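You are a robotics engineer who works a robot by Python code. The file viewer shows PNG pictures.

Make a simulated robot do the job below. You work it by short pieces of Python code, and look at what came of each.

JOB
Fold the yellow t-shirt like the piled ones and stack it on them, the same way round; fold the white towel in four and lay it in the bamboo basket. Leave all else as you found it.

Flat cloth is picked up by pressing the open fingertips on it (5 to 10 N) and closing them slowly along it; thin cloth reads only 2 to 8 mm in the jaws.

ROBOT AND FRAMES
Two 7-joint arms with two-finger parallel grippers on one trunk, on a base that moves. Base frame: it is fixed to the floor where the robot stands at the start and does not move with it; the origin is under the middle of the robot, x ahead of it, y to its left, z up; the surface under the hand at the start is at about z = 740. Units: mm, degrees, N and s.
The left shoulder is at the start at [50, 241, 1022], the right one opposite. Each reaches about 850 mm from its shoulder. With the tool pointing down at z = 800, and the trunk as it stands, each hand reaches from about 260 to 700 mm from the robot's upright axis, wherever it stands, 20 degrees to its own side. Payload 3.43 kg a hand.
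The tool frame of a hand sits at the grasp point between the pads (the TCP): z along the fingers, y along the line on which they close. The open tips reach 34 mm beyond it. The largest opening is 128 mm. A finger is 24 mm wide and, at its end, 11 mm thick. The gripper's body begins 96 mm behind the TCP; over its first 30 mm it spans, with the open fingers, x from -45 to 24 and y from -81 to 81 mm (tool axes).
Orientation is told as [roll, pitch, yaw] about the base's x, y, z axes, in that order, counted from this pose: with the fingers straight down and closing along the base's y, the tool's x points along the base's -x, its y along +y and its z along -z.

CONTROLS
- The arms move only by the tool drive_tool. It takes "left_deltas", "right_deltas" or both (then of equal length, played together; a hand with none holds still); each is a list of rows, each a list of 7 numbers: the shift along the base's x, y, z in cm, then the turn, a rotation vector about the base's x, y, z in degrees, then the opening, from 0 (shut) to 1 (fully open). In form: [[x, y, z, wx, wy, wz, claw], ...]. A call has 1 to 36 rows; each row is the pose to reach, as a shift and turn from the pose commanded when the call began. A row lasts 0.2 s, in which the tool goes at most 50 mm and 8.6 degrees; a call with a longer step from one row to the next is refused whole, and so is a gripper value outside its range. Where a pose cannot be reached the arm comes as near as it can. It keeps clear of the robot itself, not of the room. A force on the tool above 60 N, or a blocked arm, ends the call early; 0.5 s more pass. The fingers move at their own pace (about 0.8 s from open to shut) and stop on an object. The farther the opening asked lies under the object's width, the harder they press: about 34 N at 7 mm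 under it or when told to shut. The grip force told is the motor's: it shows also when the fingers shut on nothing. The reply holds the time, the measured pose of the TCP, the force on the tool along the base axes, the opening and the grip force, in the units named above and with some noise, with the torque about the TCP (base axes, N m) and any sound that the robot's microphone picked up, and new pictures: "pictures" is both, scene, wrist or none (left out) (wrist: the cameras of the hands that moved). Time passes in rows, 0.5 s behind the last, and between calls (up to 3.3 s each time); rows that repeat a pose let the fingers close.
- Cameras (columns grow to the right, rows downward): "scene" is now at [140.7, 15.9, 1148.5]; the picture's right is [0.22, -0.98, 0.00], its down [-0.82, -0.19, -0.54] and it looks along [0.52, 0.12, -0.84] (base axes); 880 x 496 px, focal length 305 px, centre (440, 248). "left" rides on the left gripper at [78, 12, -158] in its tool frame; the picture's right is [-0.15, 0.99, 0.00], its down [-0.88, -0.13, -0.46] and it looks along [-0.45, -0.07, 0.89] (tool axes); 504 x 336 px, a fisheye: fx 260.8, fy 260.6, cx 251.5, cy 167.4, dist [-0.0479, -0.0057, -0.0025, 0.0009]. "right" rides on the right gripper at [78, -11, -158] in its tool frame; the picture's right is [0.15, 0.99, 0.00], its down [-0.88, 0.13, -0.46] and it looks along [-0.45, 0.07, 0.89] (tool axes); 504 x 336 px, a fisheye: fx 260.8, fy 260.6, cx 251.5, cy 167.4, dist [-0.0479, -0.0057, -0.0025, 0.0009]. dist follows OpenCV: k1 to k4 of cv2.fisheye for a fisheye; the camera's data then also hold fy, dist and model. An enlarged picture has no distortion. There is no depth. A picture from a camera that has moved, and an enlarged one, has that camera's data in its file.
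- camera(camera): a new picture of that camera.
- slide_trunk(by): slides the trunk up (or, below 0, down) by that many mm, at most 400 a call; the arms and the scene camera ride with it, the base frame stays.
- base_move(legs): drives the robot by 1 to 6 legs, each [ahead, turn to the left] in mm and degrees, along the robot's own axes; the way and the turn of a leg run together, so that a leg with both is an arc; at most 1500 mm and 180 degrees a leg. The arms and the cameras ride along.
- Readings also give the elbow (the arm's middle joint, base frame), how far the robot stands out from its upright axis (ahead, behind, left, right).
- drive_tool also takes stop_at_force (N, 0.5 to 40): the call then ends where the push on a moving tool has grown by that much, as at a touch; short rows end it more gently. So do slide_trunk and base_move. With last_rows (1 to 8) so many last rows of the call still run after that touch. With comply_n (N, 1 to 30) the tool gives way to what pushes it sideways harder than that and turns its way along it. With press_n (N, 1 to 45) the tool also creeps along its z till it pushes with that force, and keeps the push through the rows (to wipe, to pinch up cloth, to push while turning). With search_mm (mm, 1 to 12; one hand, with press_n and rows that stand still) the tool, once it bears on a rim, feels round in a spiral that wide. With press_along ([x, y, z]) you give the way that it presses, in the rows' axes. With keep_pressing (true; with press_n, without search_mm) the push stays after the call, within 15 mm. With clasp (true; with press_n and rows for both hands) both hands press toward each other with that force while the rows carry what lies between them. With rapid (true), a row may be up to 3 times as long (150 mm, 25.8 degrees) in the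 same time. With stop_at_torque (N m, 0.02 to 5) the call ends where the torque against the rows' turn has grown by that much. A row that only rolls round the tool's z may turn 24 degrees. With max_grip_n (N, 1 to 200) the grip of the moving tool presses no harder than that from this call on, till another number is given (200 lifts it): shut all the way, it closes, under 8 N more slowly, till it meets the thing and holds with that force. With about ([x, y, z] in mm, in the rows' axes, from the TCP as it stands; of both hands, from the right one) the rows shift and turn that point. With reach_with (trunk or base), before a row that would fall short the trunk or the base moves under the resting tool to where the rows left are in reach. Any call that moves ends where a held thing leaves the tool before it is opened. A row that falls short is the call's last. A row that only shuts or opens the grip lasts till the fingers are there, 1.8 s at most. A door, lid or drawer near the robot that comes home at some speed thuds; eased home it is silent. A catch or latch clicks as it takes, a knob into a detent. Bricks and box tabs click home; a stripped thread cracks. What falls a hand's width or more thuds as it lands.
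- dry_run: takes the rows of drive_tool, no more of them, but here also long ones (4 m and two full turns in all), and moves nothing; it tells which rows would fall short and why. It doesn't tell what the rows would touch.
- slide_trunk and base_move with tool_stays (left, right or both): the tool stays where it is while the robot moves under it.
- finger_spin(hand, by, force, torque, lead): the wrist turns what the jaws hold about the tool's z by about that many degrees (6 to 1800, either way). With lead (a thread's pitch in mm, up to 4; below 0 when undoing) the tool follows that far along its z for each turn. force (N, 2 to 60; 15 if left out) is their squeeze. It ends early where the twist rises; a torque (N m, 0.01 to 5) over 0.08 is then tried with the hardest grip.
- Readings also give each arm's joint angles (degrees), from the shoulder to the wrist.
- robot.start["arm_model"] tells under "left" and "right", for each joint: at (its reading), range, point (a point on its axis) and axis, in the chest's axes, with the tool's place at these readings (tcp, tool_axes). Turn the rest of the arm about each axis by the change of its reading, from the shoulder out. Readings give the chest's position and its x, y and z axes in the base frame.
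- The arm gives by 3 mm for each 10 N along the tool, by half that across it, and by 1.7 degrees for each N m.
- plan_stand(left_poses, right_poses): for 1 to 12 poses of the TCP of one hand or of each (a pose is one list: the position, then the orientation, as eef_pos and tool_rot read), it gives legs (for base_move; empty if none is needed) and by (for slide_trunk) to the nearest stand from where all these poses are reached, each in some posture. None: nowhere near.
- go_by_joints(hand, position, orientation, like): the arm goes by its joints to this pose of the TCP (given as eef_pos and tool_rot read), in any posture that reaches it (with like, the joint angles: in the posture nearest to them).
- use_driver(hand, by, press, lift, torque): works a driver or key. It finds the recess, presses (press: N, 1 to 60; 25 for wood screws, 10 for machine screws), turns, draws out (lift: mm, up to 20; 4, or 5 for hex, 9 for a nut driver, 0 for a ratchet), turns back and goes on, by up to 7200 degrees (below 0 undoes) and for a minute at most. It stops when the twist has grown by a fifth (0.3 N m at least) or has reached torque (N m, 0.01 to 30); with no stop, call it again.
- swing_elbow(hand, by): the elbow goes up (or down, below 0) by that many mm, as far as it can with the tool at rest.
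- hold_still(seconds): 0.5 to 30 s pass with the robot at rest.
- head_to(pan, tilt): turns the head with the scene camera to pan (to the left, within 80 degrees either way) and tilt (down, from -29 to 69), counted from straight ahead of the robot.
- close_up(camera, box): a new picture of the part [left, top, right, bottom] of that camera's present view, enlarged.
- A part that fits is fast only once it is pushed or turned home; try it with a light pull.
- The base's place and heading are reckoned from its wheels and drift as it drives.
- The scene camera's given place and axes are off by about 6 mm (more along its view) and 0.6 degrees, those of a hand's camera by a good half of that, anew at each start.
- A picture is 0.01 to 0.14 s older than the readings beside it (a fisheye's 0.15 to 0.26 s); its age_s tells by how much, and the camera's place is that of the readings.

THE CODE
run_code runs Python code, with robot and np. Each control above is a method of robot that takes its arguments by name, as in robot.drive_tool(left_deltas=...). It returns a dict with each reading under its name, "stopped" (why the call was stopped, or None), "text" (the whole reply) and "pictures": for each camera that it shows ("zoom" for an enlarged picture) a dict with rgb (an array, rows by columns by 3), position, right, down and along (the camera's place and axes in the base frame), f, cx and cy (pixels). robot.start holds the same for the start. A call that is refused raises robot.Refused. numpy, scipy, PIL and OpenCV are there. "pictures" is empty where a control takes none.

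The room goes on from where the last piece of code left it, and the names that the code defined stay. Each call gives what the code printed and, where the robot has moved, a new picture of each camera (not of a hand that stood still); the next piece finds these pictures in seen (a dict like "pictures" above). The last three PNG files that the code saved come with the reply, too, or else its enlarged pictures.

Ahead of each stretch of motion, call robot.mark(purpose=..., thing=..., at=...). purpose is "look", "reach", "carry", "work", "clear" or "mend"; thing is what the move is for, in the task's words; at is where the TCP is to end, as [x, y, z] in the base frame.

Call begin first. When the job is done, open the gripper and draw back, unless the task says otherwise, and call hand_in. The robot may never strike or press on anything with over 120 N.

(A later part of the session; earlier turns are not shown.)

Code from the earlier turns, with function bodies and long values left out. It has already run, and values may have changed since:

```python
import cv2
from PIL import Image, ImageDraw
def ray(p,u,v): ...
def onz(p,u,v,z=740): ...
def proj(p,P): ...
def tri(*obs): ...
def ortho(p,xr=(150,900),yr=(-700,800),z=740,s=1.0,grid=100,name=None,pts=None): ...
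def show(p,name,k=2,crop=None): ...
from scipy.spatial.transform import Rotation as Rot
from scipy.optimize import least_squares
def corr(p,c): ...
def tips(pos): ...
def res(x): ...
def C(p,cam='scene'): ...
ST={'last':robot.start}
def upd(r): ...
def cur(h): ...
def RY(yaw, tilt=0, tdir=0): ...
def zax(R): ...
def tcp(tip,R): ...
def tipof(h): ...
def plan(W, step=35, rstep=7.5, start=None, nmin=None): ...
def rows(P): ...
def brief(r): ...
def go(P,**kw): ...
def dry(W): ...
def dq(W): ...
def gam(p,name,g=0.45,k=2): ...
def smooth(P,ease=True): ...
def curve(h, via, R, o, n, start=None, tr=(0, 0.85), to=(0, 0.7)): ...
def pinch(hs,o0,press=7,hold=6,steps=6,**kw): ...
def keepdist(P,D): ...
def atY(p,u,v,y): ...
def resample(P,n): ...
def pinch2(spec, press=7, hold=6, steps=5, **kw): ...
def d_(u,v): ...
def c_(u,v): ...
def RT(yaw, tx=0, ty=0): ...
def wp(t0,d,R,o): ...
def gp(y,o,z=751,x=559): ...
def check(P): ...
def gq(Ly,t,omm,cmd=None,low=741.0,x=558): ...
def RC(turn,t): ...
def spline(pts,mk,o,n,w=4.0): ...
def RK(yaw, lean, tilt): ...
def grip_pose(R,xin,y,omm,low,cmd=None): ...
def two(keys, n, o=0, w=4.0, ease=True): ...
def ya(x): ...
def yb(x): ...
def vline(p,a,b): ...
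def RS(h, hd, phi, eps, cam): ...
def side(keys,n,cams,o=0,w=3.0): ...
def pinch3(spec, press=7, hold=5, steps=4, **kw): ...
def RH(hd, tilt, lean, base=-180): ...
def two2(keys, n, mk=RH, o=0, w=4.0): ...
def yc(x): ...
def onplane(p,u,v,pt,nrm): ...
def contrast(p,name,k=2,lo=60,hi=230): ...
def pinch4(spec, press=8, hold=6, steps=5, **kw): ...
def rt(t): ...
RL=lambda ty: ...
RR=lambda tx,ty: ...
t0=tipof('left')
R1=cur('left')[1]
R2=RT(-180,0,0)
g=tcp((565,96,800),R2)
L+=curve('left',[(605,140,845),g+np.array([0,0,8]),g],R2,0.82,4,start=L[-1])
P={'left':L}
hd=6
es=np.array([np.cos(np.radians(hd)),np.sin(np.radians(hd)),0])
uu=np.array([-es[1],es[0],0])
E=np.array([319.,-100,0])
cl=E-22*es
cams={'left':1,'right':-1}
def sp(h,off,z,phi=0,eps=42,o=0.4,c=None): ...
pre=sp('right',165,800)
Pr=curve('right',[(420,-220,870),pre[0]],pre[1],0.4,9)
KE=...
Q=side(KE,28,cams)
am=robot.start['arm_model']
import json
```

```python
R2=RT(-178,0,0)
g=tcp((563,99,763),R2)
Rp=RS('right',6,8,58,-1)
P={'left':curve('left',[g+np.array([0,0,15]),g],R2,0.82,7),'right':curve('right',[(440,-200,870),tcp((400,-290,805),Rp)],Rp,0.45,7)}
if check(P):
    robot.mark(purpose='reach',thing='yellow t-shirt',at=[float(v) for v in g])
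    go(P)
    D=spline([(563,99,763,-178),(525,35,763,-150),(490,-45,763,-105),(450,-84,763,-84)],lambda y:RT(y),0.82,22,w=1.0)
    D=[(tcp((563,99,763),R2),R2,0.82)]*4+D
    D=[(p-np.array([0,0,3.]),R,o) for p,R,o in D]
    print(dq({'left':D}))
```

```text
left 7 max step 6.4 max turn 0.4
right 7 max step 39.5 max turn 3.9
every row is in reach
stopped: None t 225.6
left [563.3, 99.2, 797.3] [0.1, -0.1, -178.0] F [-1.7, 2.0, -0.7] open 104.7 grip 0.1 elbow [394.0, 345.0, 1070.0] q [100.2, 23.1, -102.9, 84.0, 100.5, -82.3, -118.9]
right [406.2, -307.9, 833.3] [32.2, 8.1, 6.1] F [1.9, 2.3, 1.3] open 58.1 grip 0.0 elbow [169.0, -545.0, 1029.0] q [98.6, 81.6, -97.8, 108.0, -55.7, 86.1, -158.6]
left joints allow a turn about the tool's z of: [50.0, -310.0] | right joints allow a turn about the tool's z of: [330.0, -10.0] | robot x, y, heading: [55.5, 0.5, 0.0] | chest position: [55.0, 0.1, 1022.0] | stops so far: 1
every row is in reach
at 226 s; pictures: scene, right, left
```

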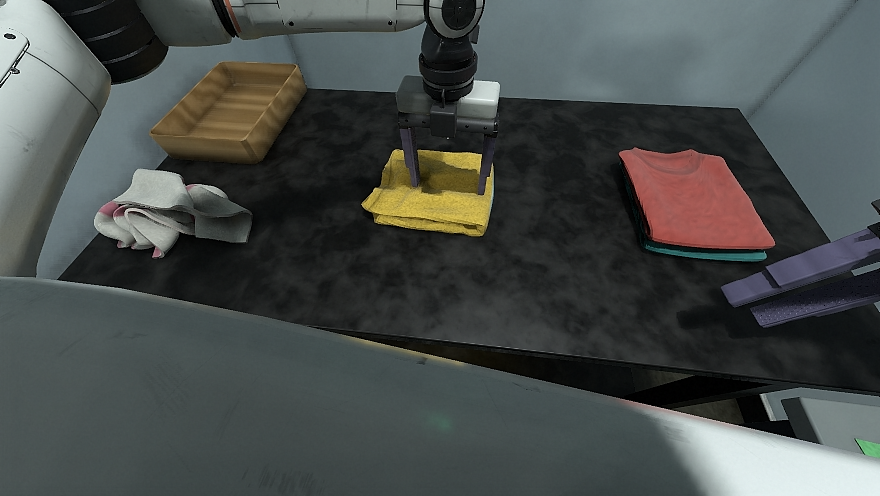

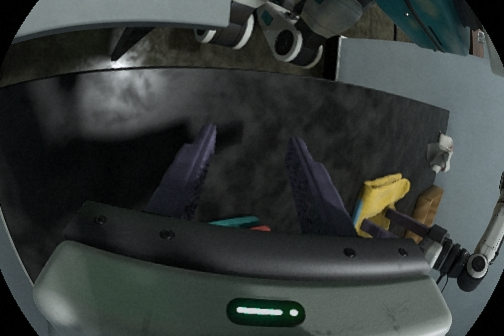

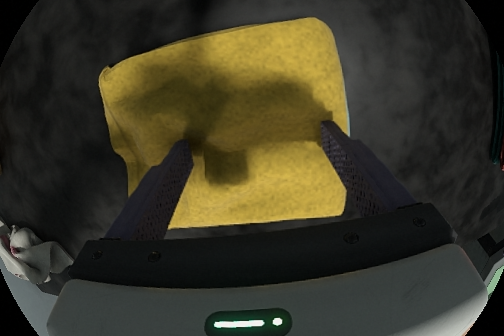

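```python
robot.mark(purpose='carry',thing='yellow t-shirt',at=[450.,-84.,786.])
r=go({'left':D[:14]},press_n=6)
print(tipof('left'))
z3=robot.close_up(camera='scene',box=[360,130,600,300]);Image.fromarray(z3['pictures']['zoom']['rgb']).save('z3.png')
```

```text
stopped: None t 228.9
left [515.9, 15.1, 783.4] [0.1, 0.1, -139.0] F [-0.5, 1.9, 3.0] open 104.7 grip 0.5 elbow [408.0, 292.0, 1067.0] q [99.2, 13.0, -102.4, 87.4, 99.5, -80.2, -66.5]
right [406.1, -307.6, 833.3] [32.2, 8.1, 6.1] F [2.0, 2.3, 1.6] open 58.1 grip 0.0 elbow [170.0, -545.0, 1029.0] q [98.6, 81.6, -97.8, 108.0, -55.7, 86.1, -158.5]
left joints allow a turn about the tool's z of: [100.0, -260.0] | robot x, y, heading: [55.5, 0.5, 0.0] | chest position: [54.9, 0.1, 1022.0] | stops so far: 1
[516.   15.1 749.4]
at 229 s; pictures: scene, left, z3.png
```

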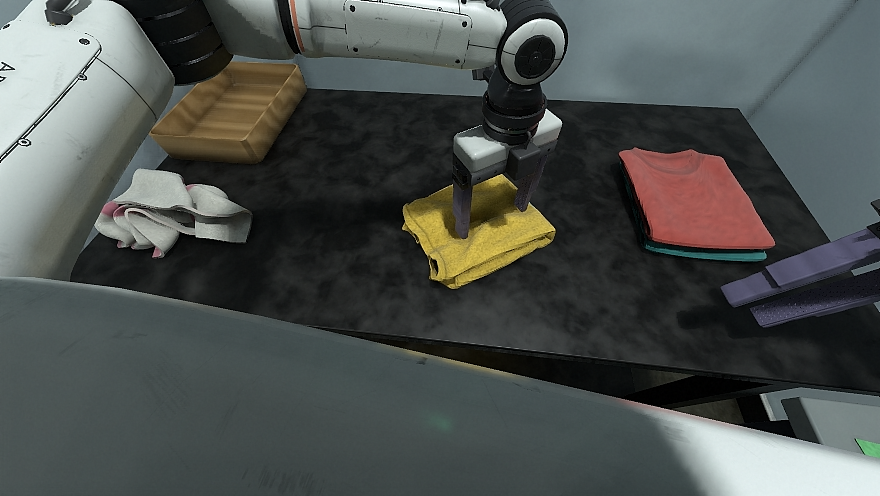

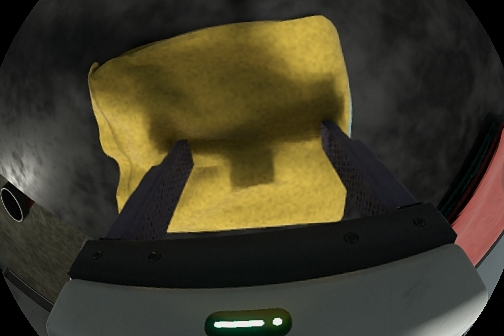

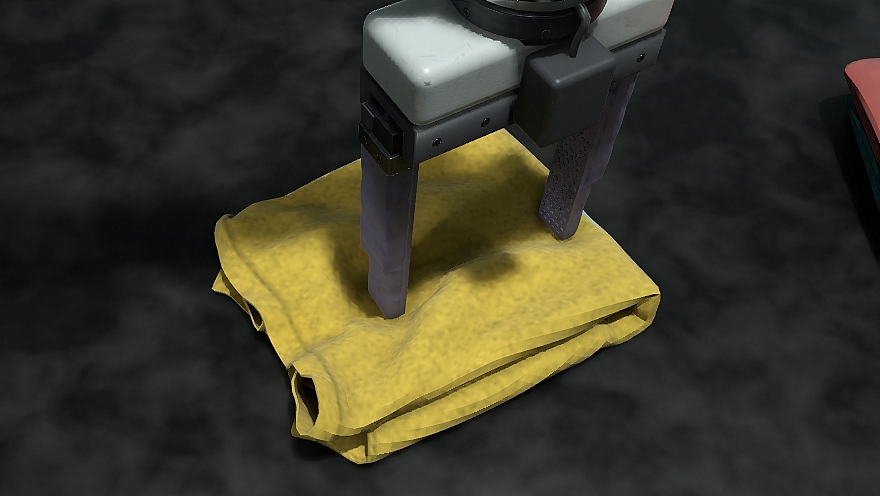

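```python
t0=tipof('left')
D=spline([(t0[0],t0[1],t0[2],-139),(485,-48,t0[2],-104),(445,-84,t0[2],-84.5),(391,-92.5,t0[2],-84)],lambda y:RT(y),0.82,17,w=1.0)
D=[cur('left')]+D
D=[(p,R,0.82) for p,R,o in D]
if check({'left':D}):
    robot.mark(purpose='carry',thing='yellow t-shirt',at=[391.,-92.5,783.])
    r=go({'left':D},press_n=6)
    print(tipof('left'))
    z3=robot.close_up(camera='scene',box=[430,220,670,420]);Image.fromarray(z3['pictures']['zoom']['rgb']).save('z3.png')
    ps=C(robot.camera(camera='scene')['pictures']['scene'])
    pl=C(robot.camera(camera='left')['pictures']['left'],'left')
    ed=[(309-0.1015*y,y) for y in range(-240,41,20)]
    ortho(ps,xr=(220,520),yr=(-260,60),z=741,s=3,grid=50,name='o.png',pts=ed)
    ortho(pl,xr=(220,520),yr=(-260,60),z=741,s=3,grid=50,name='ol.png',pts=ed)
```

```text
left 18 max step 13.8 max turn 6.1
every row is in reach
stopped: None t 233.1
left [391.3, -93.5, 782.4] [-0.1, -0.2, -84.0] F [-0.2, 1.5, 7.0] open 104.3 grip 0.1 elbow [409.0, 202.0, 1074.0] q [100.3, -3.6, -99.9, 95.4, 99.5, -78.5, 13.2]
right [406.0, -307.5, 833.5] [32.2, 8.1, 6.0] F [2.0, 2.1, 1.6] open 58.1 grip 0.0 elbow [170.0, -545.0, 1029.0] q [98.6, 81.6, -97.8, 108.0, -55.7, 86.1, -158.4]
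left joints allow a turn about the tool's z of: [180.0, -160.0] | robot x, y, heading: [55.5, 0.5, 0.0] | chest position: [54.9, 0.2, 1022.0] | stops so far: 1
[391.3 -93.6 748.4]
at 233 s; pictures: scene, left, z3.png, o.png, ol.png
```

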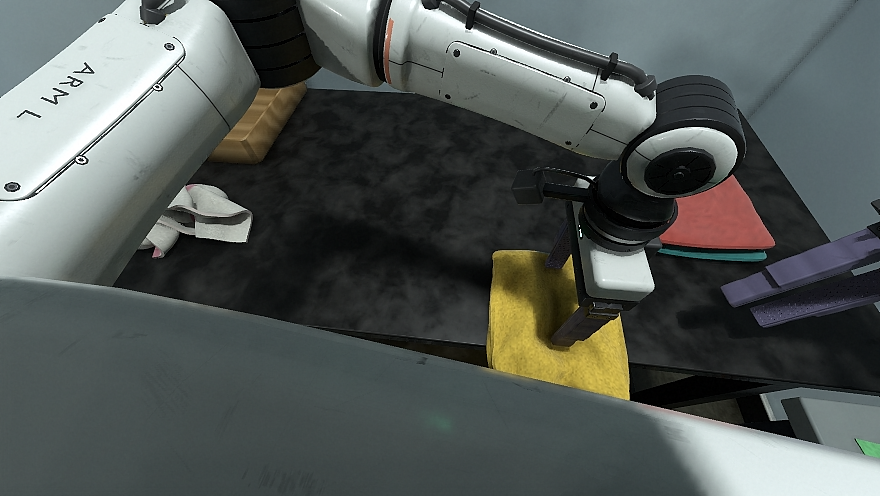

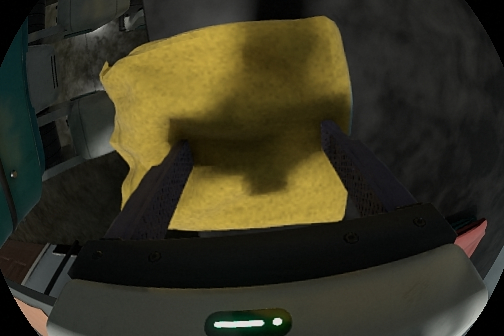

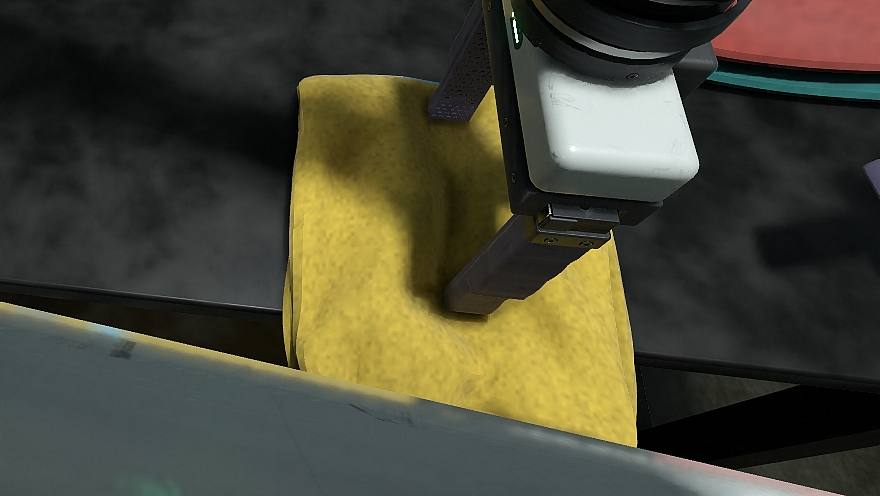

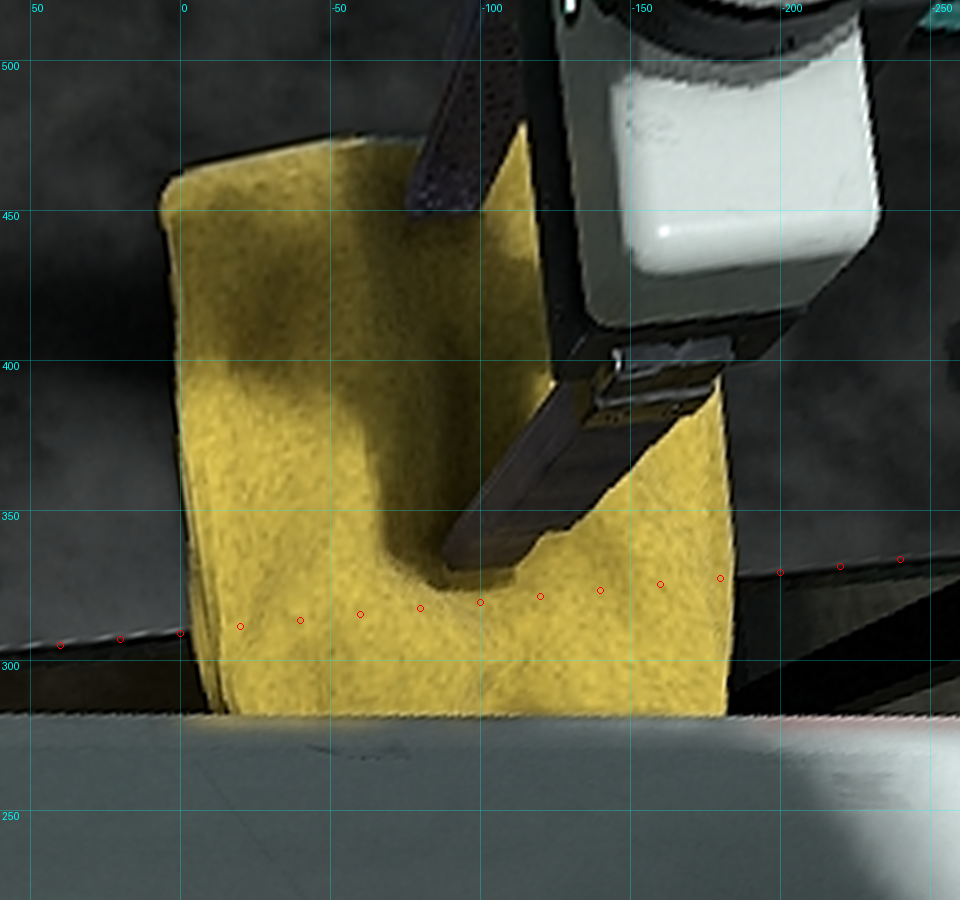

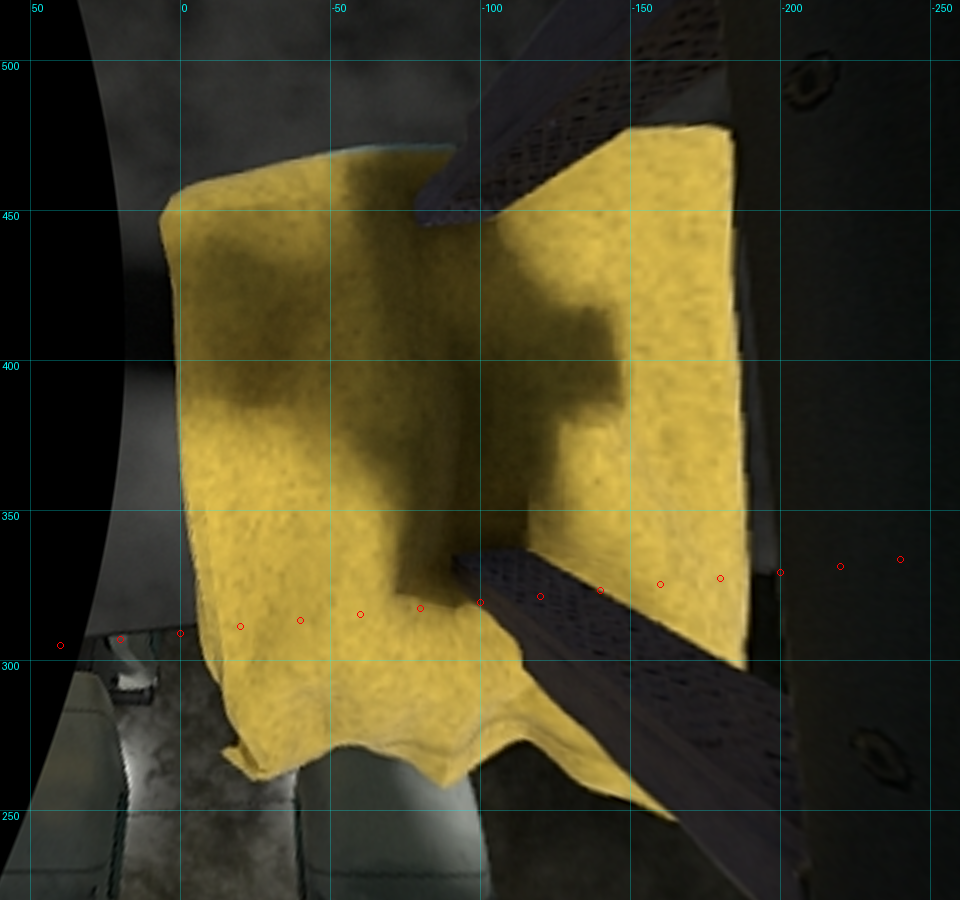

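```python
pr=C(robot.camera(camera='right')['pictures']['right'],'right')
show(pr,'r.png',2)
u,v=proj(pr,np.array([[300,-150,740.]]));print(u,v,pr['position'])
u=float(u[0]);v=float(v[0])
zr=robot.close_up(camera='right',box=[int(u-70),max(0,int(v-60)),int(u+70),int(v+80)])['pictures']['zoom'];Image.fromarray(zr['rgb']).save('z2.png')
zl=robot.close_up(camera='left',box=[80,40,240,240])['pictures']['zoom'];Image.fromarray(zl['rgb']).save('z1.png')
```

```text
[324.5] [61.9] [ 357.  -407.8  971.6]
at 233 s; pictures: r.png, z2.png, z1.png
```

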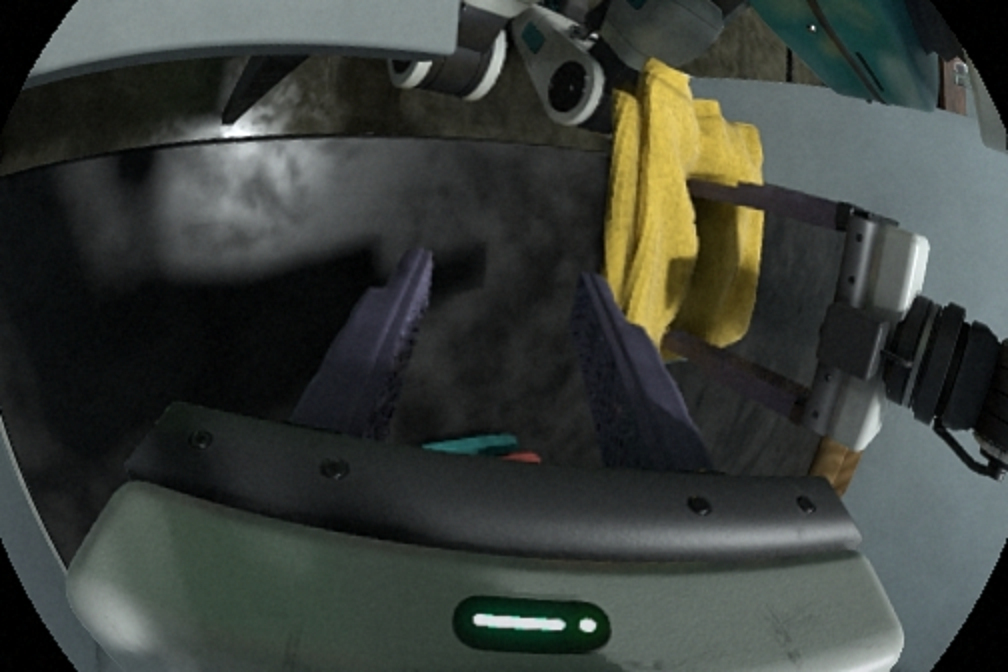

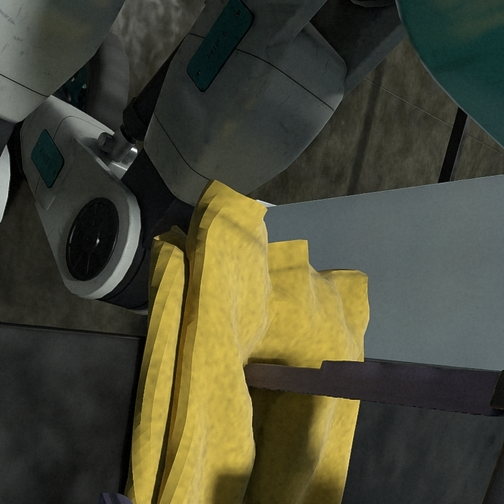

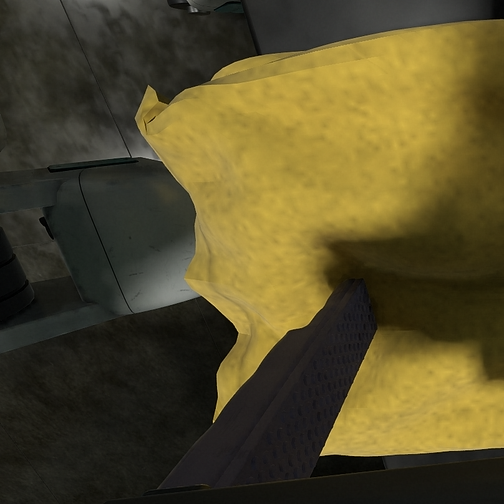

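```python
def vortho(p,y0,k,xr,zr_,s=5,name=None,grid=20):
    xs=np.arange(xr[0],xr[1],1/s);zs=np.arange(zr_[1],zr_[0],-1/s)
    Z,X=np.meshgrid(zs,xs,indexing='ij')
    u,v=proj(p,np.stack([X,y0+k*(X-300),Z],-1))
    im=cv2.remap(np.ascontiguousarray(p['rgb']),np.nan_to_num(u,nan=-9).astype(np.float32),np.nan_to_num(v,nan=-9).astype(np.float32),cv2.INTER_CUBIC)
    I=Image.fromarray(im);D=ImageDraw.Draw(I,'RGBA')
    for x in range(int(np.ceil(xr[0]/grid))*grid,int(xr[1])+1,grid):
        D.line([((x-xr[0])*s,0),((x-xr[0])*s,I.height)],fill=(0,255,255,70));D.text(((x-xr[0])*s+2,2),str(x),fill=(0,255,255,255))
    for z in range(int(np.ceil(zr_[0]/grid))*grid,int(zr_[1])+1,grid):
        D.line([(0,(zr_[1]-z)*s),(I.width,(zr_[1]-z)*s)],fill=(0,255,255,70));D.text((2,(zr_[1]-z)*s),str(z),fill=(0,255,255,255))
    if name:I.save(name)
    return I
zrc=C(zr,'right');zlc=C(zl,'left')
vortho(zrc,-182,0,(230,400),(690,800),name='v.png')
ed=[(309-0.1015*y,y) for y in range(-240,41,20)]
ortho(zlc,xr=(220,370),yr=(-200,30),z=748,s=4,grid=20,name='ol.png',pts=ed)
print(pl['position'])
```

```text
[392.3 -16.9 938. ]
at 233 s; pictures: v.png, ol.png
```

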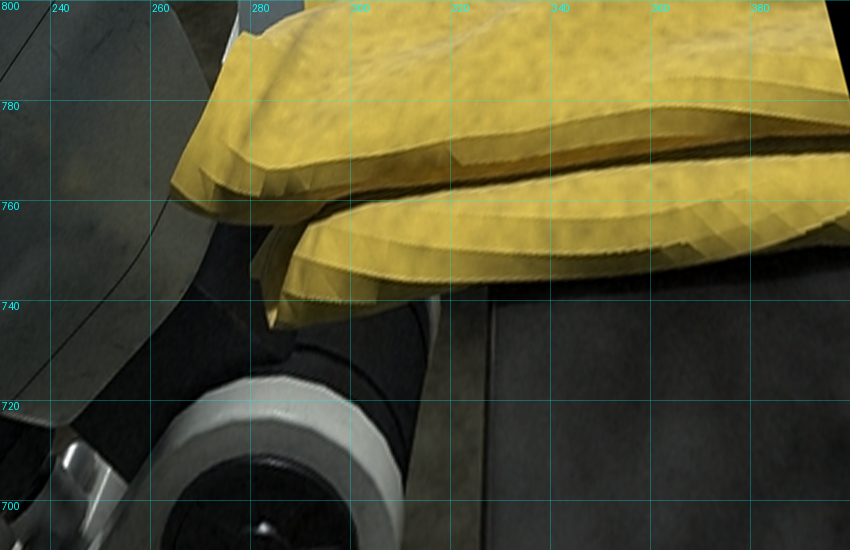

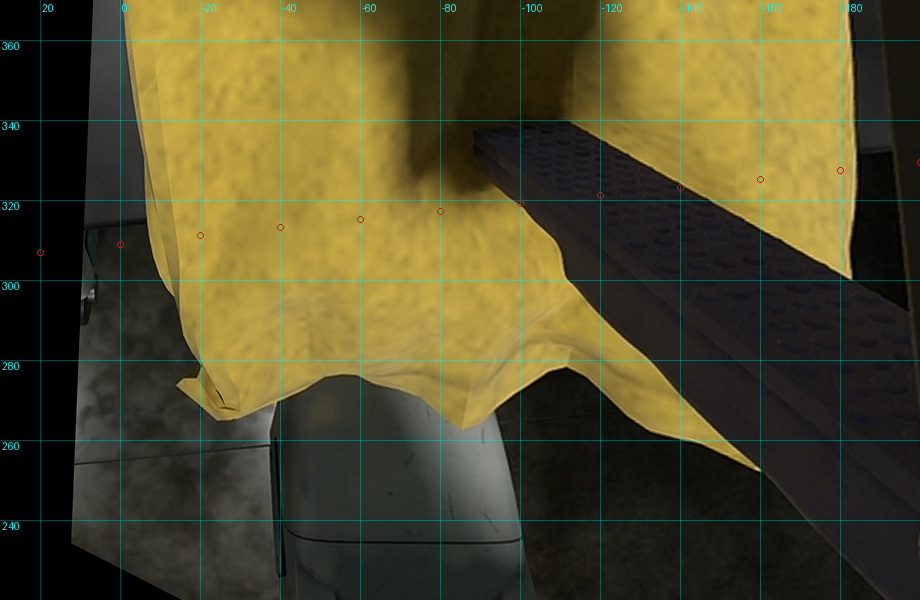

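```python
robot.mark(purpose='clear',thing='yellow t-shirt',at=[391.,-93.,867.])
r=upd(robot.slide_trunk(by=85));brief(r)
cl=np.array([296.5,-97.5,0])
GL=sp('left',53,743,-4,40,0.6);GR=sp('right',51,745,-4,40,0.6)
pL=sp('left',122,748,-4,40,0.6);pR=sp('right',122,750,-4,40,0.6)
P={'left':curve('left',[(400,40,880),pL[0]+np.array([25,15,70]),pL[0]],pL[1],0.6,18,tr=(0,0.9)),'right':curve('right',[(340,-300,880),pR[0]+np.array([0,-15,50]),pR[0]],pR[1],0.6,18)}
check(P)
print(dq({'left':P['left']+[GL],'right':P['right']+[GR]}))
for p,R,o in P['left']:
    c=R.apply([0,1,0]);t=p+34*zax(R);print((t+c*(o*64+11)).round(),(t-c*(o*64+11)).round())
```

```text
stopped: None t 235.0
left [390.8, -92.9, 864.4] [0.1, 0.0, -84.2] F [-2.4, 2.6, -0.5] open 104.7 grip 0.0 elbow [409.0, 201.0, 1160.0] q [100.5, -3.7, -100.5, 95.6, 99.5, -78.0, 13.2]
right [406.0, -307.5, 918.3] [32.2, 8.1, 6.1] F [2.5, 1.1, 1.1] open 58.1 grip 0.0 elbow [170.0, -545.1, 1116.0] q [100.8, 81.6, -100.2, 108.0, -55.5, 85.8, -158.6]
robot x, y, heading: [55.5, 0.5, 0.0] | chest position: [55.1, 0.0, 1106.9] | stops so far: 1
left 18 max step 17.1 max turn 6.3
right 18 max step 13.2 max turn 1.4
left hand would fall short: row 10, 11, 12, 13, 14, 15, 16, 17, 18 (row 10: joint 4 at its end (1 is at the shoulder); short by 15.0 mm and 5.0 degrees; another posture of the arm reaches the last pose; with reach_with the robot looks for a place from which the rows are in reach)
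right hand would fall short: row 12, 13, 14, 15, 16, 17, 18 (row 12: joint 3, 7 at its end (1 is at the shoulder); short by 12.0 mm and 2.0 degrees; another posture of the arm reaches the last pose; with reach_with the robot looks for a place from which the rows are in reach)
left hand would fall short: row 10, 11, 12, 13, 14, 15, 16, 17, 18, 19 (row 10: joint 4 at its end (1 is at the shoulder); short by 15.0 mm and 5.0 degrees; another posture of the arm reaches the last pose; with reach_with the robot looks for a place from which the rows are in reach)
right hand would fall short: row 12, 13, 14, 15, 16, 17, 18, 19 (row 12: joint 3, 7 at its end (1 is at the shoulder); short by 12.0 mm and 2.0 degrees; another posture of the arm reaches the last pose; with reach_with the robot looks for a place from which the rows are in reach)
[455. -85. 834.] [331. -86. 828.]
[455. -81. 839.] [334. -71. 827.]
[454. -75. 843.] [337. -56. 825.]
[451. -68. 847.] [340. -39. 823.]
[446. -59. 850.] [341. -22. 820.]
[439. -50. 853.] [341.  -5. 817.]
[430. -40. 854.] [340.  12. 813.]
[417. -30. 854.] [337.  27. 807.]
[403. -21. 852.] [331.  40. 801.]
[387. -14. 848.] [325.  50. 792.]
[369.  -8. 842.] [318.  57. 783.]
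[352.  -5. 835.] [310.  62. 772.]
[335.  -3. 827.] [303.  64. 761.]
[320.  -3. 819.] [297.  64. 750.]
[306.  -4. 811.] [293.  62. 738.]
[294.  -5. 803.] [290.  59. 728.]
[288.  -6. 794.] [286.  57. 718.]
[284.  -8. 786.] [283.  56. 710.]
at 235 s; pictures: scene, right, left
```

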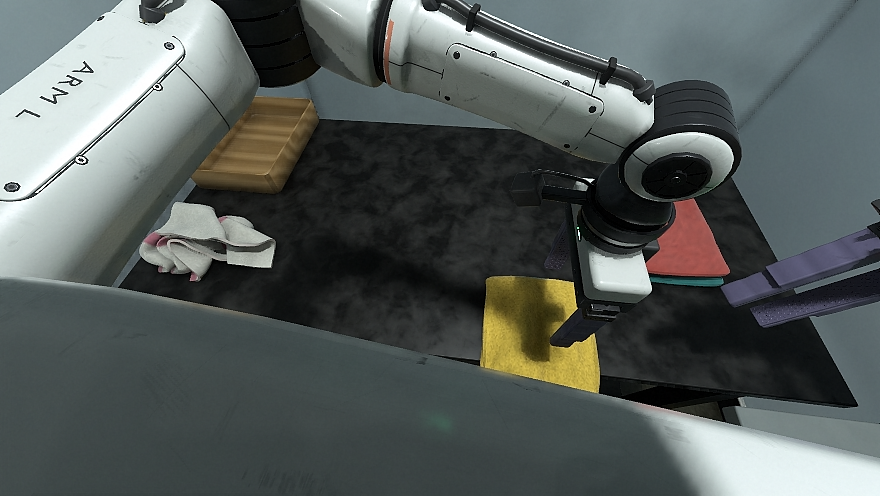

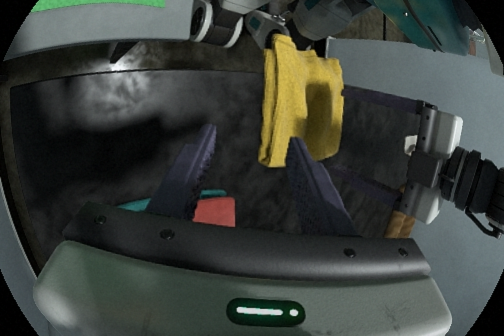

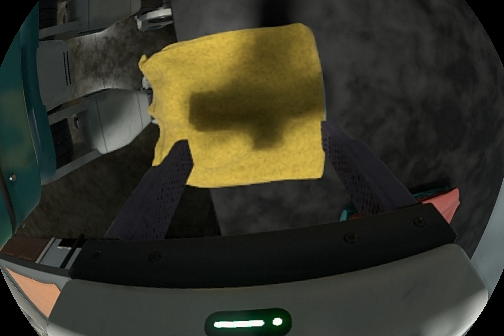

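```python
AM={h:{k:np.array(v,float) for k,v in am[h].items() if k!='slides'} for h in('left','right')}
def fk(h,q,chest=None,full=False):
    m=AM[h];R=np.eye(3);t=np.zeros(3);pts=[]
    for i in range(7):
        a=m['axis'][i]/np.linalg.norm(m['axis'][i]);p=m['point'][i]
        pts.append(R@p+t)
        Ri=Rot.from_rotvec(a*np.radians(q[i]-m['at'][i])).as_matrix()
        t=R@(p-Ri@p)+t;R=R@Ri
    c=np.array(ST['last']['chest position']) if chest is None else np.array(chest,float)
    T=R@m['tool_axes'].T@np.diag([-1,1,-1])
    out=(R@m['tcp']+t+c,Rot.from_matrix(T))
    return out+([p+c for p in pts],) if full else out
for h in('left','right'):
    p,R,pts=fk(h,ST['last'][h+'_joint angles'],full=True);print(p,R.as_euler('xyz',degrees=True),cur(h)[0],cur(h)[1].as_euler('xyz',degrees=True),pts[3],ST['last'][h+'_elbow'])
    q=np.array(ST['last'][h+'_joint angles']);q[3]=144;pts=fk(h,q,full=True)[2];print('min dist',np.linalg.norm(pts[5]-pts[1]))
    q[3]=2;pts=fk(h,q,full=True)[2];print('max dist',np.linalg.norm(pts[5]-pts[1]))
def ik(h,p,R,q0,chest=None,wq=0.02):
    lo,hi=AM[h]['range'].T
    def f(q):
        a,b=fk(h,q,chest);return np.r_[a-p,np.degrees((b*R.inv()).as_rotvec())*3,wq*(q-q0)]
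    s=least_squares(f,np.clip(q0,lo+2.01,hi-2.01),bounds=(lo+2,hi-2));e=f(s.x)
    return s.x,np.linalg.norm(e[:3]),np.linalg.norm(e[3:6])/3
def track(h,L,q0=None,chest=None,every=3):
    q=np.array(ST['last'][h+'_joint angles'] if q0 is None else q0,float)
    for i,(p,R,o) in enumerate(L):
        q,ep,er=ik(h,p,R,q,chest)
        if every and (i%every==0 or i==len(L)-1 or ep>2): print(h,i+1,q.round(),round(ep,1),round(er,1),'elbow',fk(h,q,chest,True)[2][3].round())
    return q
track('left',P['left']+[GL]);track('right',P['right']+[GR])
```

```text
[390.9 -92.9 864.4] [  0.   -0.  -84.1] [390.8 -92.9 864.4] [  0.1   0.  -84.2] [ 408.7  201.5 1159.4] [409.0, 201.0, 1160.0]
min dist 226.7677983432662
max dist 610.5533572712292
[ 406.2 -308.   918.3] [32.2  8.1  6. ] [ 406.  -307.5  918.3] [32.2  8.1  6.1] [ 169.3 -544.9 1115.5] [170.0, -545.1, 1116.0]
min dist 226.76063010794402
max dist 610.5875204185315
left 1 [ 101.   -1. -101.  101.   96.  -76.   11.] 0.0 0.0 elbow [ 410.  217. 1164.]
left 4 [ 103.   10. -103.  118.   84.  -69.    4.] 0.0 0.0 elbow [ 407.  278. 1171.]
left 7 [ 103.   25. -107.  134.   69.  -61.   -5.] 0.0 0.0 elbow [ 389.  353. 1165.]
left 9 [ 102.   34. -113.  142.   58.  -54.  -14.] 3.2 1.2 elbow [ 367.  401. 1154.]
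left 10 [ 102.   38. -117.  142.   57.  -48.  -24.] 11.0 4.1 elbow [ 355.  420. 1151.]
left 11 [ 100.   44. -121.  142.   55.  -40.  -35.] 16.6 6.2 elbow [ 340.  442. 1140.]
left 12 [  95.   50. -122.  142.   52.  -34.  -47.] 19.4 7.3 elbow [ 318.  467. 1116.]
left 13 [  87.   56. -121.  142.   48.  -30.  -59.] 19.1 7.2 elbow [ 290.  490. 1086.]
left 14 [  76.   61. -116.  142.   45.  -27.  -70.] 16.1 6.1 elbow [ 263.  505. 1059.]
left 15 [  67.   64. -112.  142.   41.  -25.  -79.] 11.1 4.2 elbow [ 241.  512. 1040.]
left 16 [  61.   65. -110.  142.   37.  -23.  -84.] 4.9 1.9 elbow [ 230.  515. 1031.]
left 17 [  56.   65. -107.  142.   33.  -24.  -84.] 2.2 0.8 elbow [ 224.  515. 1020.]
left 19 [ 48.  48. -99. 138.  23. -38. -72.] 0.0 0.0 elbow [267. 458. 954.]
right 1 [ 100.   83. -100.  109.  -55.   85. -160.] 0.0 0.0 elbow [ 161. -547. 1113.]
right 4 [  98.   89. -102.  114.  -55.   80. -164.] 0.0 0.0 elbow [ 131. -551. 1106.]
right 7 [  95.   94. -105.  119.  -55.   73. -169.] 0.0 0.0 elbow [ 102. -552. 1101.]
right 10 [ 133.  104. -145.  123.  -62.   73. -170.] 0.8 0.5 elbow [  70. -545. 1052.]
right 11 [ 131.  105. -145.  125.  -64.   71. -170.] 2.4 1.8 elbow [  62. -543. 1048.]
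right 12 [ 128.  106. -145.  126.  -65.   69. -170.] 4.3 3.2 elbow [  56. -542. 1047.]
right 13 [ 125.  106. -145.  127.  -67.   65. -170.] 6.0 4.7 elbow [  53. -542. 1050.]
right 14 [ 122.  105. -145.  128.  -68.   62. -170.] 7.7 6.3 elbow [  54. -543. 1055.]
right 15 [ 119.  104. -145.  129.  -69.   58. -170.] 9.3 7.9 elbow [  58. -545. 1061.]
right 16 [ 116.  102. -145.  130.  -69.   54. -170.] 9.8 8.8 elbow [  66. -547. 1069.]
right 17 [ 114.   99. -145.  130.  -70.   50. -170.] 10.0 9.2 elbow [  75. -549. 1076.]
right 18 [ 112.   98. -145.  129.  -70.   48. -170.] 10.2 9.6 elbow [  84. -550. 1081.]
right 19 [ -22.   71.  -12.  128.  -77.   52. -170.] 0.1 0.1 elbow [  83. -532. 1001.]
at 235 s; pictures: none, as the robot has not moved
```

```python
def keys(ph0=0,phL=160,phR=158):
    return [(cl[0],cl[1],744,6,104,ph0,42,ph0,42),(318,-96,800,6,104,25,40,25,38),(372,-105,900,6,104,60,22,60,15),(425,-140,975,6,104,90,0,95,-15),(465,-220,1010,7,104,100,-20,112,-40),(505,-305,990,8.5,104,105,-30,118,-55),(600,-294,910,8.5,104,130,-38,138,-58),(692,-281,795,8.5,104,phL,-45,phR,-56)]
def spl(h,K,n,o=0.6):
    # K rows: (off, along, z, phi, eps)
    sg=1 if h=='left' else -1
    return spline([(*(cl+sg*uu*k[0]+es*k[1])[:2],k[2],k[3],k[4]) for k in K],lambda ph,ep:RS(h,hd,ph,ep,cams[h]),o,n,w=2.0)
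for camR in(-1,1):
    cams={'left':1,'right':camR}
    print('--- camR',camR)
    A=spl('right',[(110,25,830,8,62),(88,2,775,6,55),(76,0,750,4,46),(51,0,745,4,42)],6)
    q0=np.array(ST['last']['right_joint angles']);
    if camR==1:q0[6]+=180
    track('right',A+side(keys(4),18,cams)['right'],q0,every=2)
A=spl('left',[(85,25,830,6,68),(85,2,780,4,58),(76,0,750,2,48),(53,0,743,0,42)],6)
q=track('left',P['left'][:7],every=0)
track('left',A+side(keys(0),18,cams)['left'],q,every=2)
```

```text
--- camR -1
right 1 [  94.   81. -106.  132.  -71.   66. -140.] 0.0 0.0 elbow [ 172. -545. 1106.]
right 3 [  87.   84. -111.  133.  -74.   55. -147.] 0.0 0.0 elbow [ 158. -547. 1097.]
right 5 [  77.   83. -115.  126.  -61.   42. -170.] 0.0 0.0 elbow [ 159. -546. 1086.]
right 7 [  74.   77. -106.  121.  -52.   51. -164.] 0.0 0.0 elbow [ 190. -538. 1076.]
right 9 [  76.   69. -103.  105.  -31.   71. -155.] 0.0 0.0 elbow [ 227. -525. 1072.]
right 11 [  74.   71. -102.   97.  -10.   77. -142.] 0.0 0.0 elbow [ 220. -527. 1070.]
right 13 [  76.   83. -103.  106.    3.   66. -120.] 0.0 0.0 elbow [ 158. -547. 1089.]
right 15 [ 77. 103. -90. 118.  -6.  47. -82.] 0.0 0.0 elbow [  58. -548. 1118.]
right 17 [ 71. 107. -79. 112. -19.  44. -63.] 0.0 0.0 elbow [  36. -543. 1135.]
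right 19 [ 69.  92. -72. 101. -43.  46. -36.] 0.0 0.0 elbow [ 116. -552. 1109.]
right 21 [ 74.  71. -76.  80. -56.  58. -23.] 0.0 0.0 elbow [ 220. -528. 1078.]
right 23 [ 75.  52. -79.  52. -57.  69. -27.] 0.0 0.0 elbow [ 306. -473. 1058.]
right 24 [ 76.  39. -79.  30. -57.  77. -33.] 0.0 0.0 elbow [ 351. -422. 1049.]
--- camR 1
right 1 [  94.   81. -106.  132.  -71.   66.   40.] 0.0 0.0 elbow [ 171. -545. 1106.]
right 3 [  87.   84. -111.  133.  -74.   55.   33.] 0.0 0.0 elbow [ 158. -547. 1097.]
right 5 [  77.   83. -116.  126.  -61.   41.   10.] 0.0 0.0 elbow [ 160. -546. 1086.]
right 7 [  80.   76. -113.  121.  -50.   50.   15.] 0.0 0.0 elbow [ 194. -538. 1083.]
right 9 [  82.   69. -109.  105.  -29.   70.   23.] 0.0 0.0 elbow [ 232. -524. 1081.]
right 11 [  79.   70. -109.   97.   -8.   77.   36.] 0.0 0.0 elbow [ 224. -527. 1078.]
right 13 [  82.   83. -109.  106.    3.   66.   59.] 0.0 0.0 elbow [ 159. -547. 1092.]
right 15 [ 83. 103. -95. 118.  -8.  47. 100.] 0.0 0.0 elbow [  56. -548. 1111.]
right 17 [ 77. 107. -83. 112. -22.  44. 119.] 0.0 0.0 elbow [  35. -543. 1125.]
right 19 [ 75.  92. -78. 101. -43.  46. 145.] 0.0 0.0 elbow [ 115. -552. 1108.]
right 21 [ 78.  71. -82.  80. -54.  57. 156.] 0.0 0.0 elbow [ 220. -529. 1086.]
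right 23 [ 78.  52. -84.  52. -54.  68. 153.] 0.0 0.0 elbow [ 307. -473. 1066.]
right 24 [ 77.  39. -84.  30. -53.  76. 146.] 0.0 0.0 elbow [ 351. -423. 1053.]
left 1 [ 101.   30. -110.  138.   80.  -49.  -64.] 0.0 0.0 elbow [ 379.  380. 1153.]
left 3 [  88.   36. -115.  142.   55.  -45.  -57.] 0.0 0.0 elbow [ 365.  411. 1091.]
left 5 [  70.   44. -116.  139.   28.  -35.  -58.] 0.0 0.0 elbow [ 322.  445. 1019.]
left 7 [  82.   42. -122.  134.   45.  -20.  -58.] 0.0 0.0 elbow [ 344.  435. 1063.]
left 9 [  68.   49.  -95.  122.  119.  -35. -112.] 0.0 0.0 elbow [ 308.  460. 1021.]
left 11 [  57.   50.  -81.  115.  144.  -38. -115.] 0.0 0.0 elbow [286. 467. 993.]
left 13 [  54.   50.  -78.  120.  157.  -23. -102.] 0.0 0.0 elbow [280. 467. 985.]
left 15 [ 71.  38. -92. 130. 162.  23. -85.] 0.0 0.0 elbow [ 347.  417. 1023.]
left 17 [ 103.    2. -119.  116.  162.   58.  -43.] 3.4 3.8 elbow [ 410.  233. 1166.]
left 18 [  82.    5. -105.  109.  162.   54.  -62.] 5.5 6.6 elbow [ 412.  248. 1057.]
left 19 [ 128.  -21. -144.  102.  162.   47.   16.] 5.6 6.8 elbow [ 339.  119. 1271.]
left 20 [ 124.  -20. -145.   93.  162.   34.   24.] 2.6 4.3 elbow [ 353.  125. 1253.]
left 21 [ 118.  -19. -145.   84.  162.   22.   27.] 1.1 2.0 elbow [ 369.  131. 1228.]
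left 23 [ 101.  -15. -139.   60.  160.   -4.   26.] 0.0 0.0 elbow [ 399.  150. 1150.]
left 24 [  92.  -16. -134.   43.  161.  -18.   20.] 0.0 0.0 elbow [ 400.  144. 1101.]
at 235 s; pictures: none, as the robot has not moved
```

```python
cams={'left':1,'right':-1}
def approach(n=16):
    out={}
    for h,K,ctrl in(('left',[(88,22,812,7,66),(86,3,778,5,58),(79,-0.5,753,3,50)],[(410,-10,880)]),('right',[(105,18,812,9,60),(90,2,778,8,55),(79,0,755,7,48)],[(360,-270,900)])):
        k=K[0];sg=1 if h=='left' else -1
        R=RS(h,hd,k[3],k[4],cams[h]);g=tcp(cl+sg*uu*k[0]+es*k[1]+np.array([0,0,k[2]]),R)
        a=curve(h,ctrl+[g],R,0.58,n-5,tr=(0,1.0))
        out[h]=a+spl(h,K,5,0.58)
    return out
A=approach(18);check(A)
GL=sp('left',53,743,2,43,0.58);GR=sp('right',51,745,6,43,0.58)
def trial(K,n=22):
    Q=side(K,n,cams)
    print(dq({'left':A['left'][1::2]+[GL]+Q['left'],'right':A['right'][1::2]+[GR]+Q['right']}))
K=keys(4);trial(K)
for h in A:
  for p,R,o in A[h][8:]:
    c=R.apply([0,1,0]);t=p+34*zax(R);print(h,(t+c*(o*64+5)).round(),(t-c*(o*64+5)).round())
```

```text
left 18 max step 16.3 max turn 7.0
right 18 max step 16.1 max turn 3.6
every row is in reach
left hand would fall short: row 24 (row 24: the arm would meet the robot's body; short by 11.0 mm and 2.0 degrees; another posture of the arm reaches the last pose; with reach_with the robot looks for a place from which the rows are in reach)
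left [374. -47. 836.] [325.  18. 813.]
left [358. -46. 833.] [318.  23. 808.]
left [342. -46. 831.] [311.  27. 803.]
left [328. -46. 830.] [306.  29. 799.]
left [315. -46. 829.] [303.  30. 795.]
left [308. -46. 822.] [296.  29. 785.]
left [301. -46. 811.] [289.  27. 771.]
left [296. -47. 799.] [285.  23. 754.]
left [293. -49. 788.] [283.  18. 738.]
left [293. -51. 780.] [283.  13. 726.]
right [ 339. -188.  859.] [ 341. -261.  817.]
right [ 335. -180.  851.] [ 336. -253.  809.]
right [ 331. -174.  844.] [ 332. -247.  802.]
right [ 327. -168.  838.] [ 328. -241.  796.]
right [ 325. -163.  833.] [ 326. -237.  791.]
right [ 319. -161.  825.] [ 320. -233.  782.]
right [ 312. -157.  814.] [ 313. -228.  769.]
right [ 308. -152.  801.] [ 308. -221.  754.]
right [ 305. -148.  791.] [ 305. -214.  738.]
right [ 305. -145.  783.] [ 305. -208.  727.]
at 236 s; pictures: scene
```

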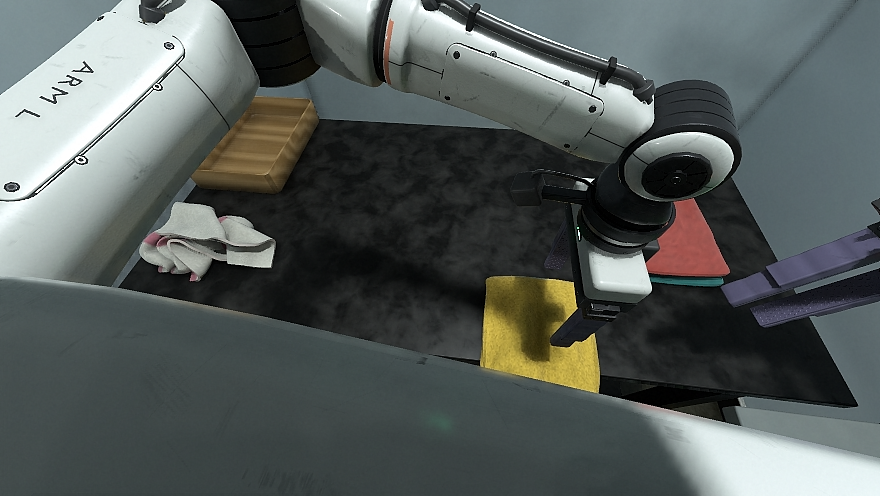

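```python
robot.mark(purpose='reach',thing='yellow t-shirt',at=[float(v) for v in A['left'][-1][0]])
r=go(A)
pl=C(robot.camera(camera='left')['pictures']['left'],'left');pr=C(robot.camera(camera='right')['pictures']['right'],'right')
zl=robot.close_up(camera='left',box=[150,20,350,220])['pictures']['zoom'];Image.fromarray(zl['rgb']).save('z1.png')
zr=robot.close_up(camera='right',box=[150,20,350,220])['pictures']['zoom'];Image.fromarray(zr['rgb']).save('z2.png')
vortho(C(zl,'left'),-10,0.12,(230,380),(680,800),name='v.png')
```

```text
stopped: None t 239.6
left [286.7, 2.4, 780.1] [39.8, -3.3, -173.9] F [-1.3, 4.4, 1.9] open 74.5 grip 0.1 elbow [330.0, 442.0, 1032.0] q [73.4, 43.6, -113.4, 140.3, 40.0, -40.5, -61.9]
right [310.3, -198.0, 780.4] [41.8, 6.9, 6.2] F [2.1, 0.6, 1.8] open 74.3 grip 0.1 elbow [162.0, -546.0, 1090.0] q [80.2, 82.4, -113.7, 127.1, -65.5, 47.6, -161.1]
left joints allow a turn about the tool's z of: [140.0, -150.0] | right joints allow a turn about the tool's z of: [330.0, -10.0] | robot x, y, heading: [55.5, 0.5, 0.0] | chest position: [55.1, -0.0, 1107.8] | stops so far: 1
at 240 s; pictures: scene, right, left, z1.png, z2.png, v.png
```

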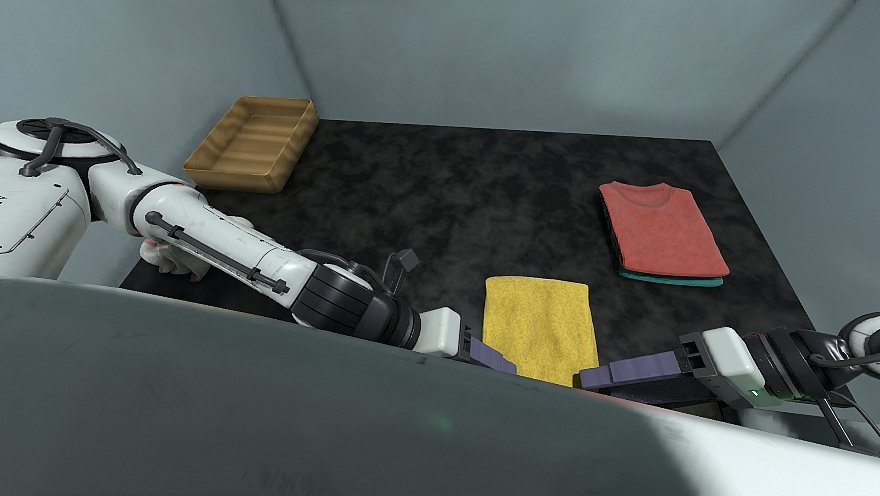

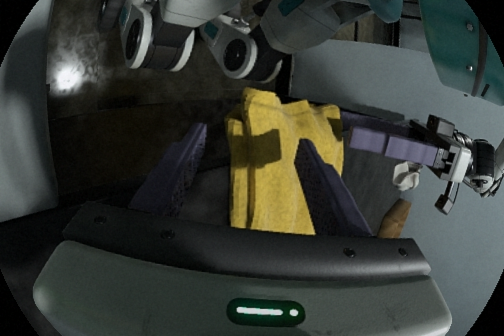

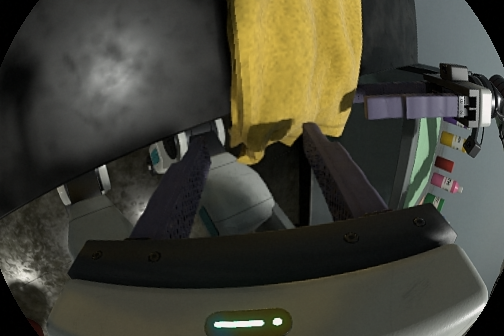

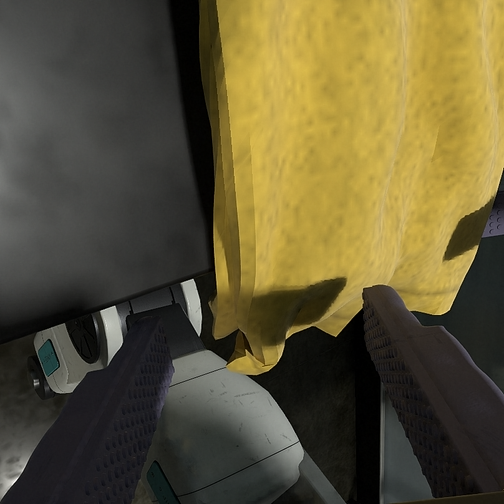

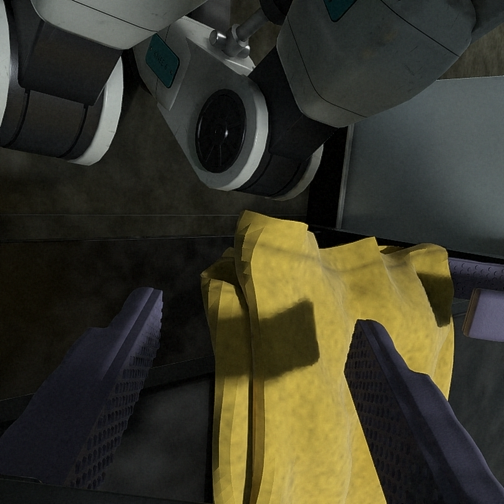

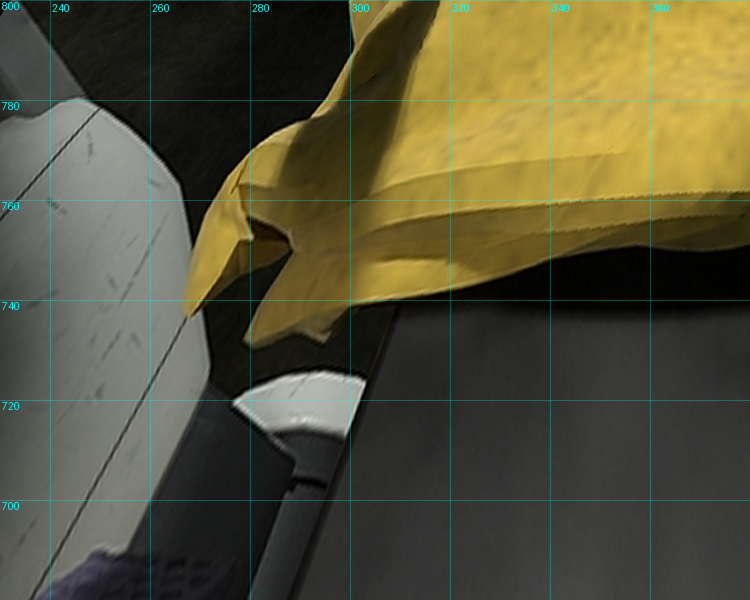

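```python
cl=np.array([297.,-97.5,0])
def seq(h,K):
    return [sp(h,*k) for k in K]
P={'left':seq('left',[(73,746,3,47,0.58),(63,742,2,45,0.58),(55,741,2,43,0.56),(53,741,2,43,0.44),(53,742,2,43,0.32),(53,743,2,43,0.2),(53,744,2,43,0.08),(53,745,2,43,0),(53,745,2,43,0)]),
   'right':seq('right',[(72,749,7,46,0.58),(61,745,6,44,0.58),(53,744,6,43,0.56),(51,744,6,43,0.44),(51,745,6,43,0.32),(51,746,6,43,0.2),(51,747,6,43,0.08),(51,747,6,43,0),(51,747,6,43,0)])}
if check(P):
    robot.mark(purpose='reach',thing='yellow t-shirt',at=[float(v) for v in P['left'][-1][0]])
    r=go(P)
    zl=robot.close_up(camera='left',box=[150,20,350,220])['pictures']['zoom'];Image.fromarray(zl['rgb']).save('z1.png')
    zr=robot.close_up(camera='right',box=[150,20,350,220])['pictures']['zoom'];Image.fromarray(zr['rgb']).save('z2.png')
    z3=robot.close_up(camera='scene',box=[440,250,660,420]);Image.fromarray(z3['pictures']['zoom']['rgb']).save('z3.png')
```

```text
left 9 max step 10.3 max turn 3.2
right 9 max step 11.2 max turn 2.2
every row is in reach
stopped: None t 241.9
left [290.0, -20.5, 770.2] [47.5, -1.8, -174.3] F [-2.6, -0.3, 5.4] open 7.4 grip 25.8 elbow [316.0, 443.0, 1001.0] q [64.8, 43.9, -111.4, 136.5, 29.1, -33.7, -61.3]
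right [306.9, -172.7, 770.4] [47.4, 6.0, 6.0] F [2.9, 2.0, 3.4] open 8.0 grip 20.6 elbow [175.0, -543.0, 1081.0] q [75.3, 79.5, -114.2, 125.7, -60.0, 40.4, -168.0]
left joints allow a turn about the tool's z of: [140.0, -150.0] | right joints allow a turn about the tool's z of: [350.0, 0.0] | robot x, y, heading: [55.5, 0.4, 0.0] | chest position: [54.7, -0.0, 1107.8] | stops so far: 1
at 242 s; pictures: scene, right, left, z1.png, z2.png, z3.png
```

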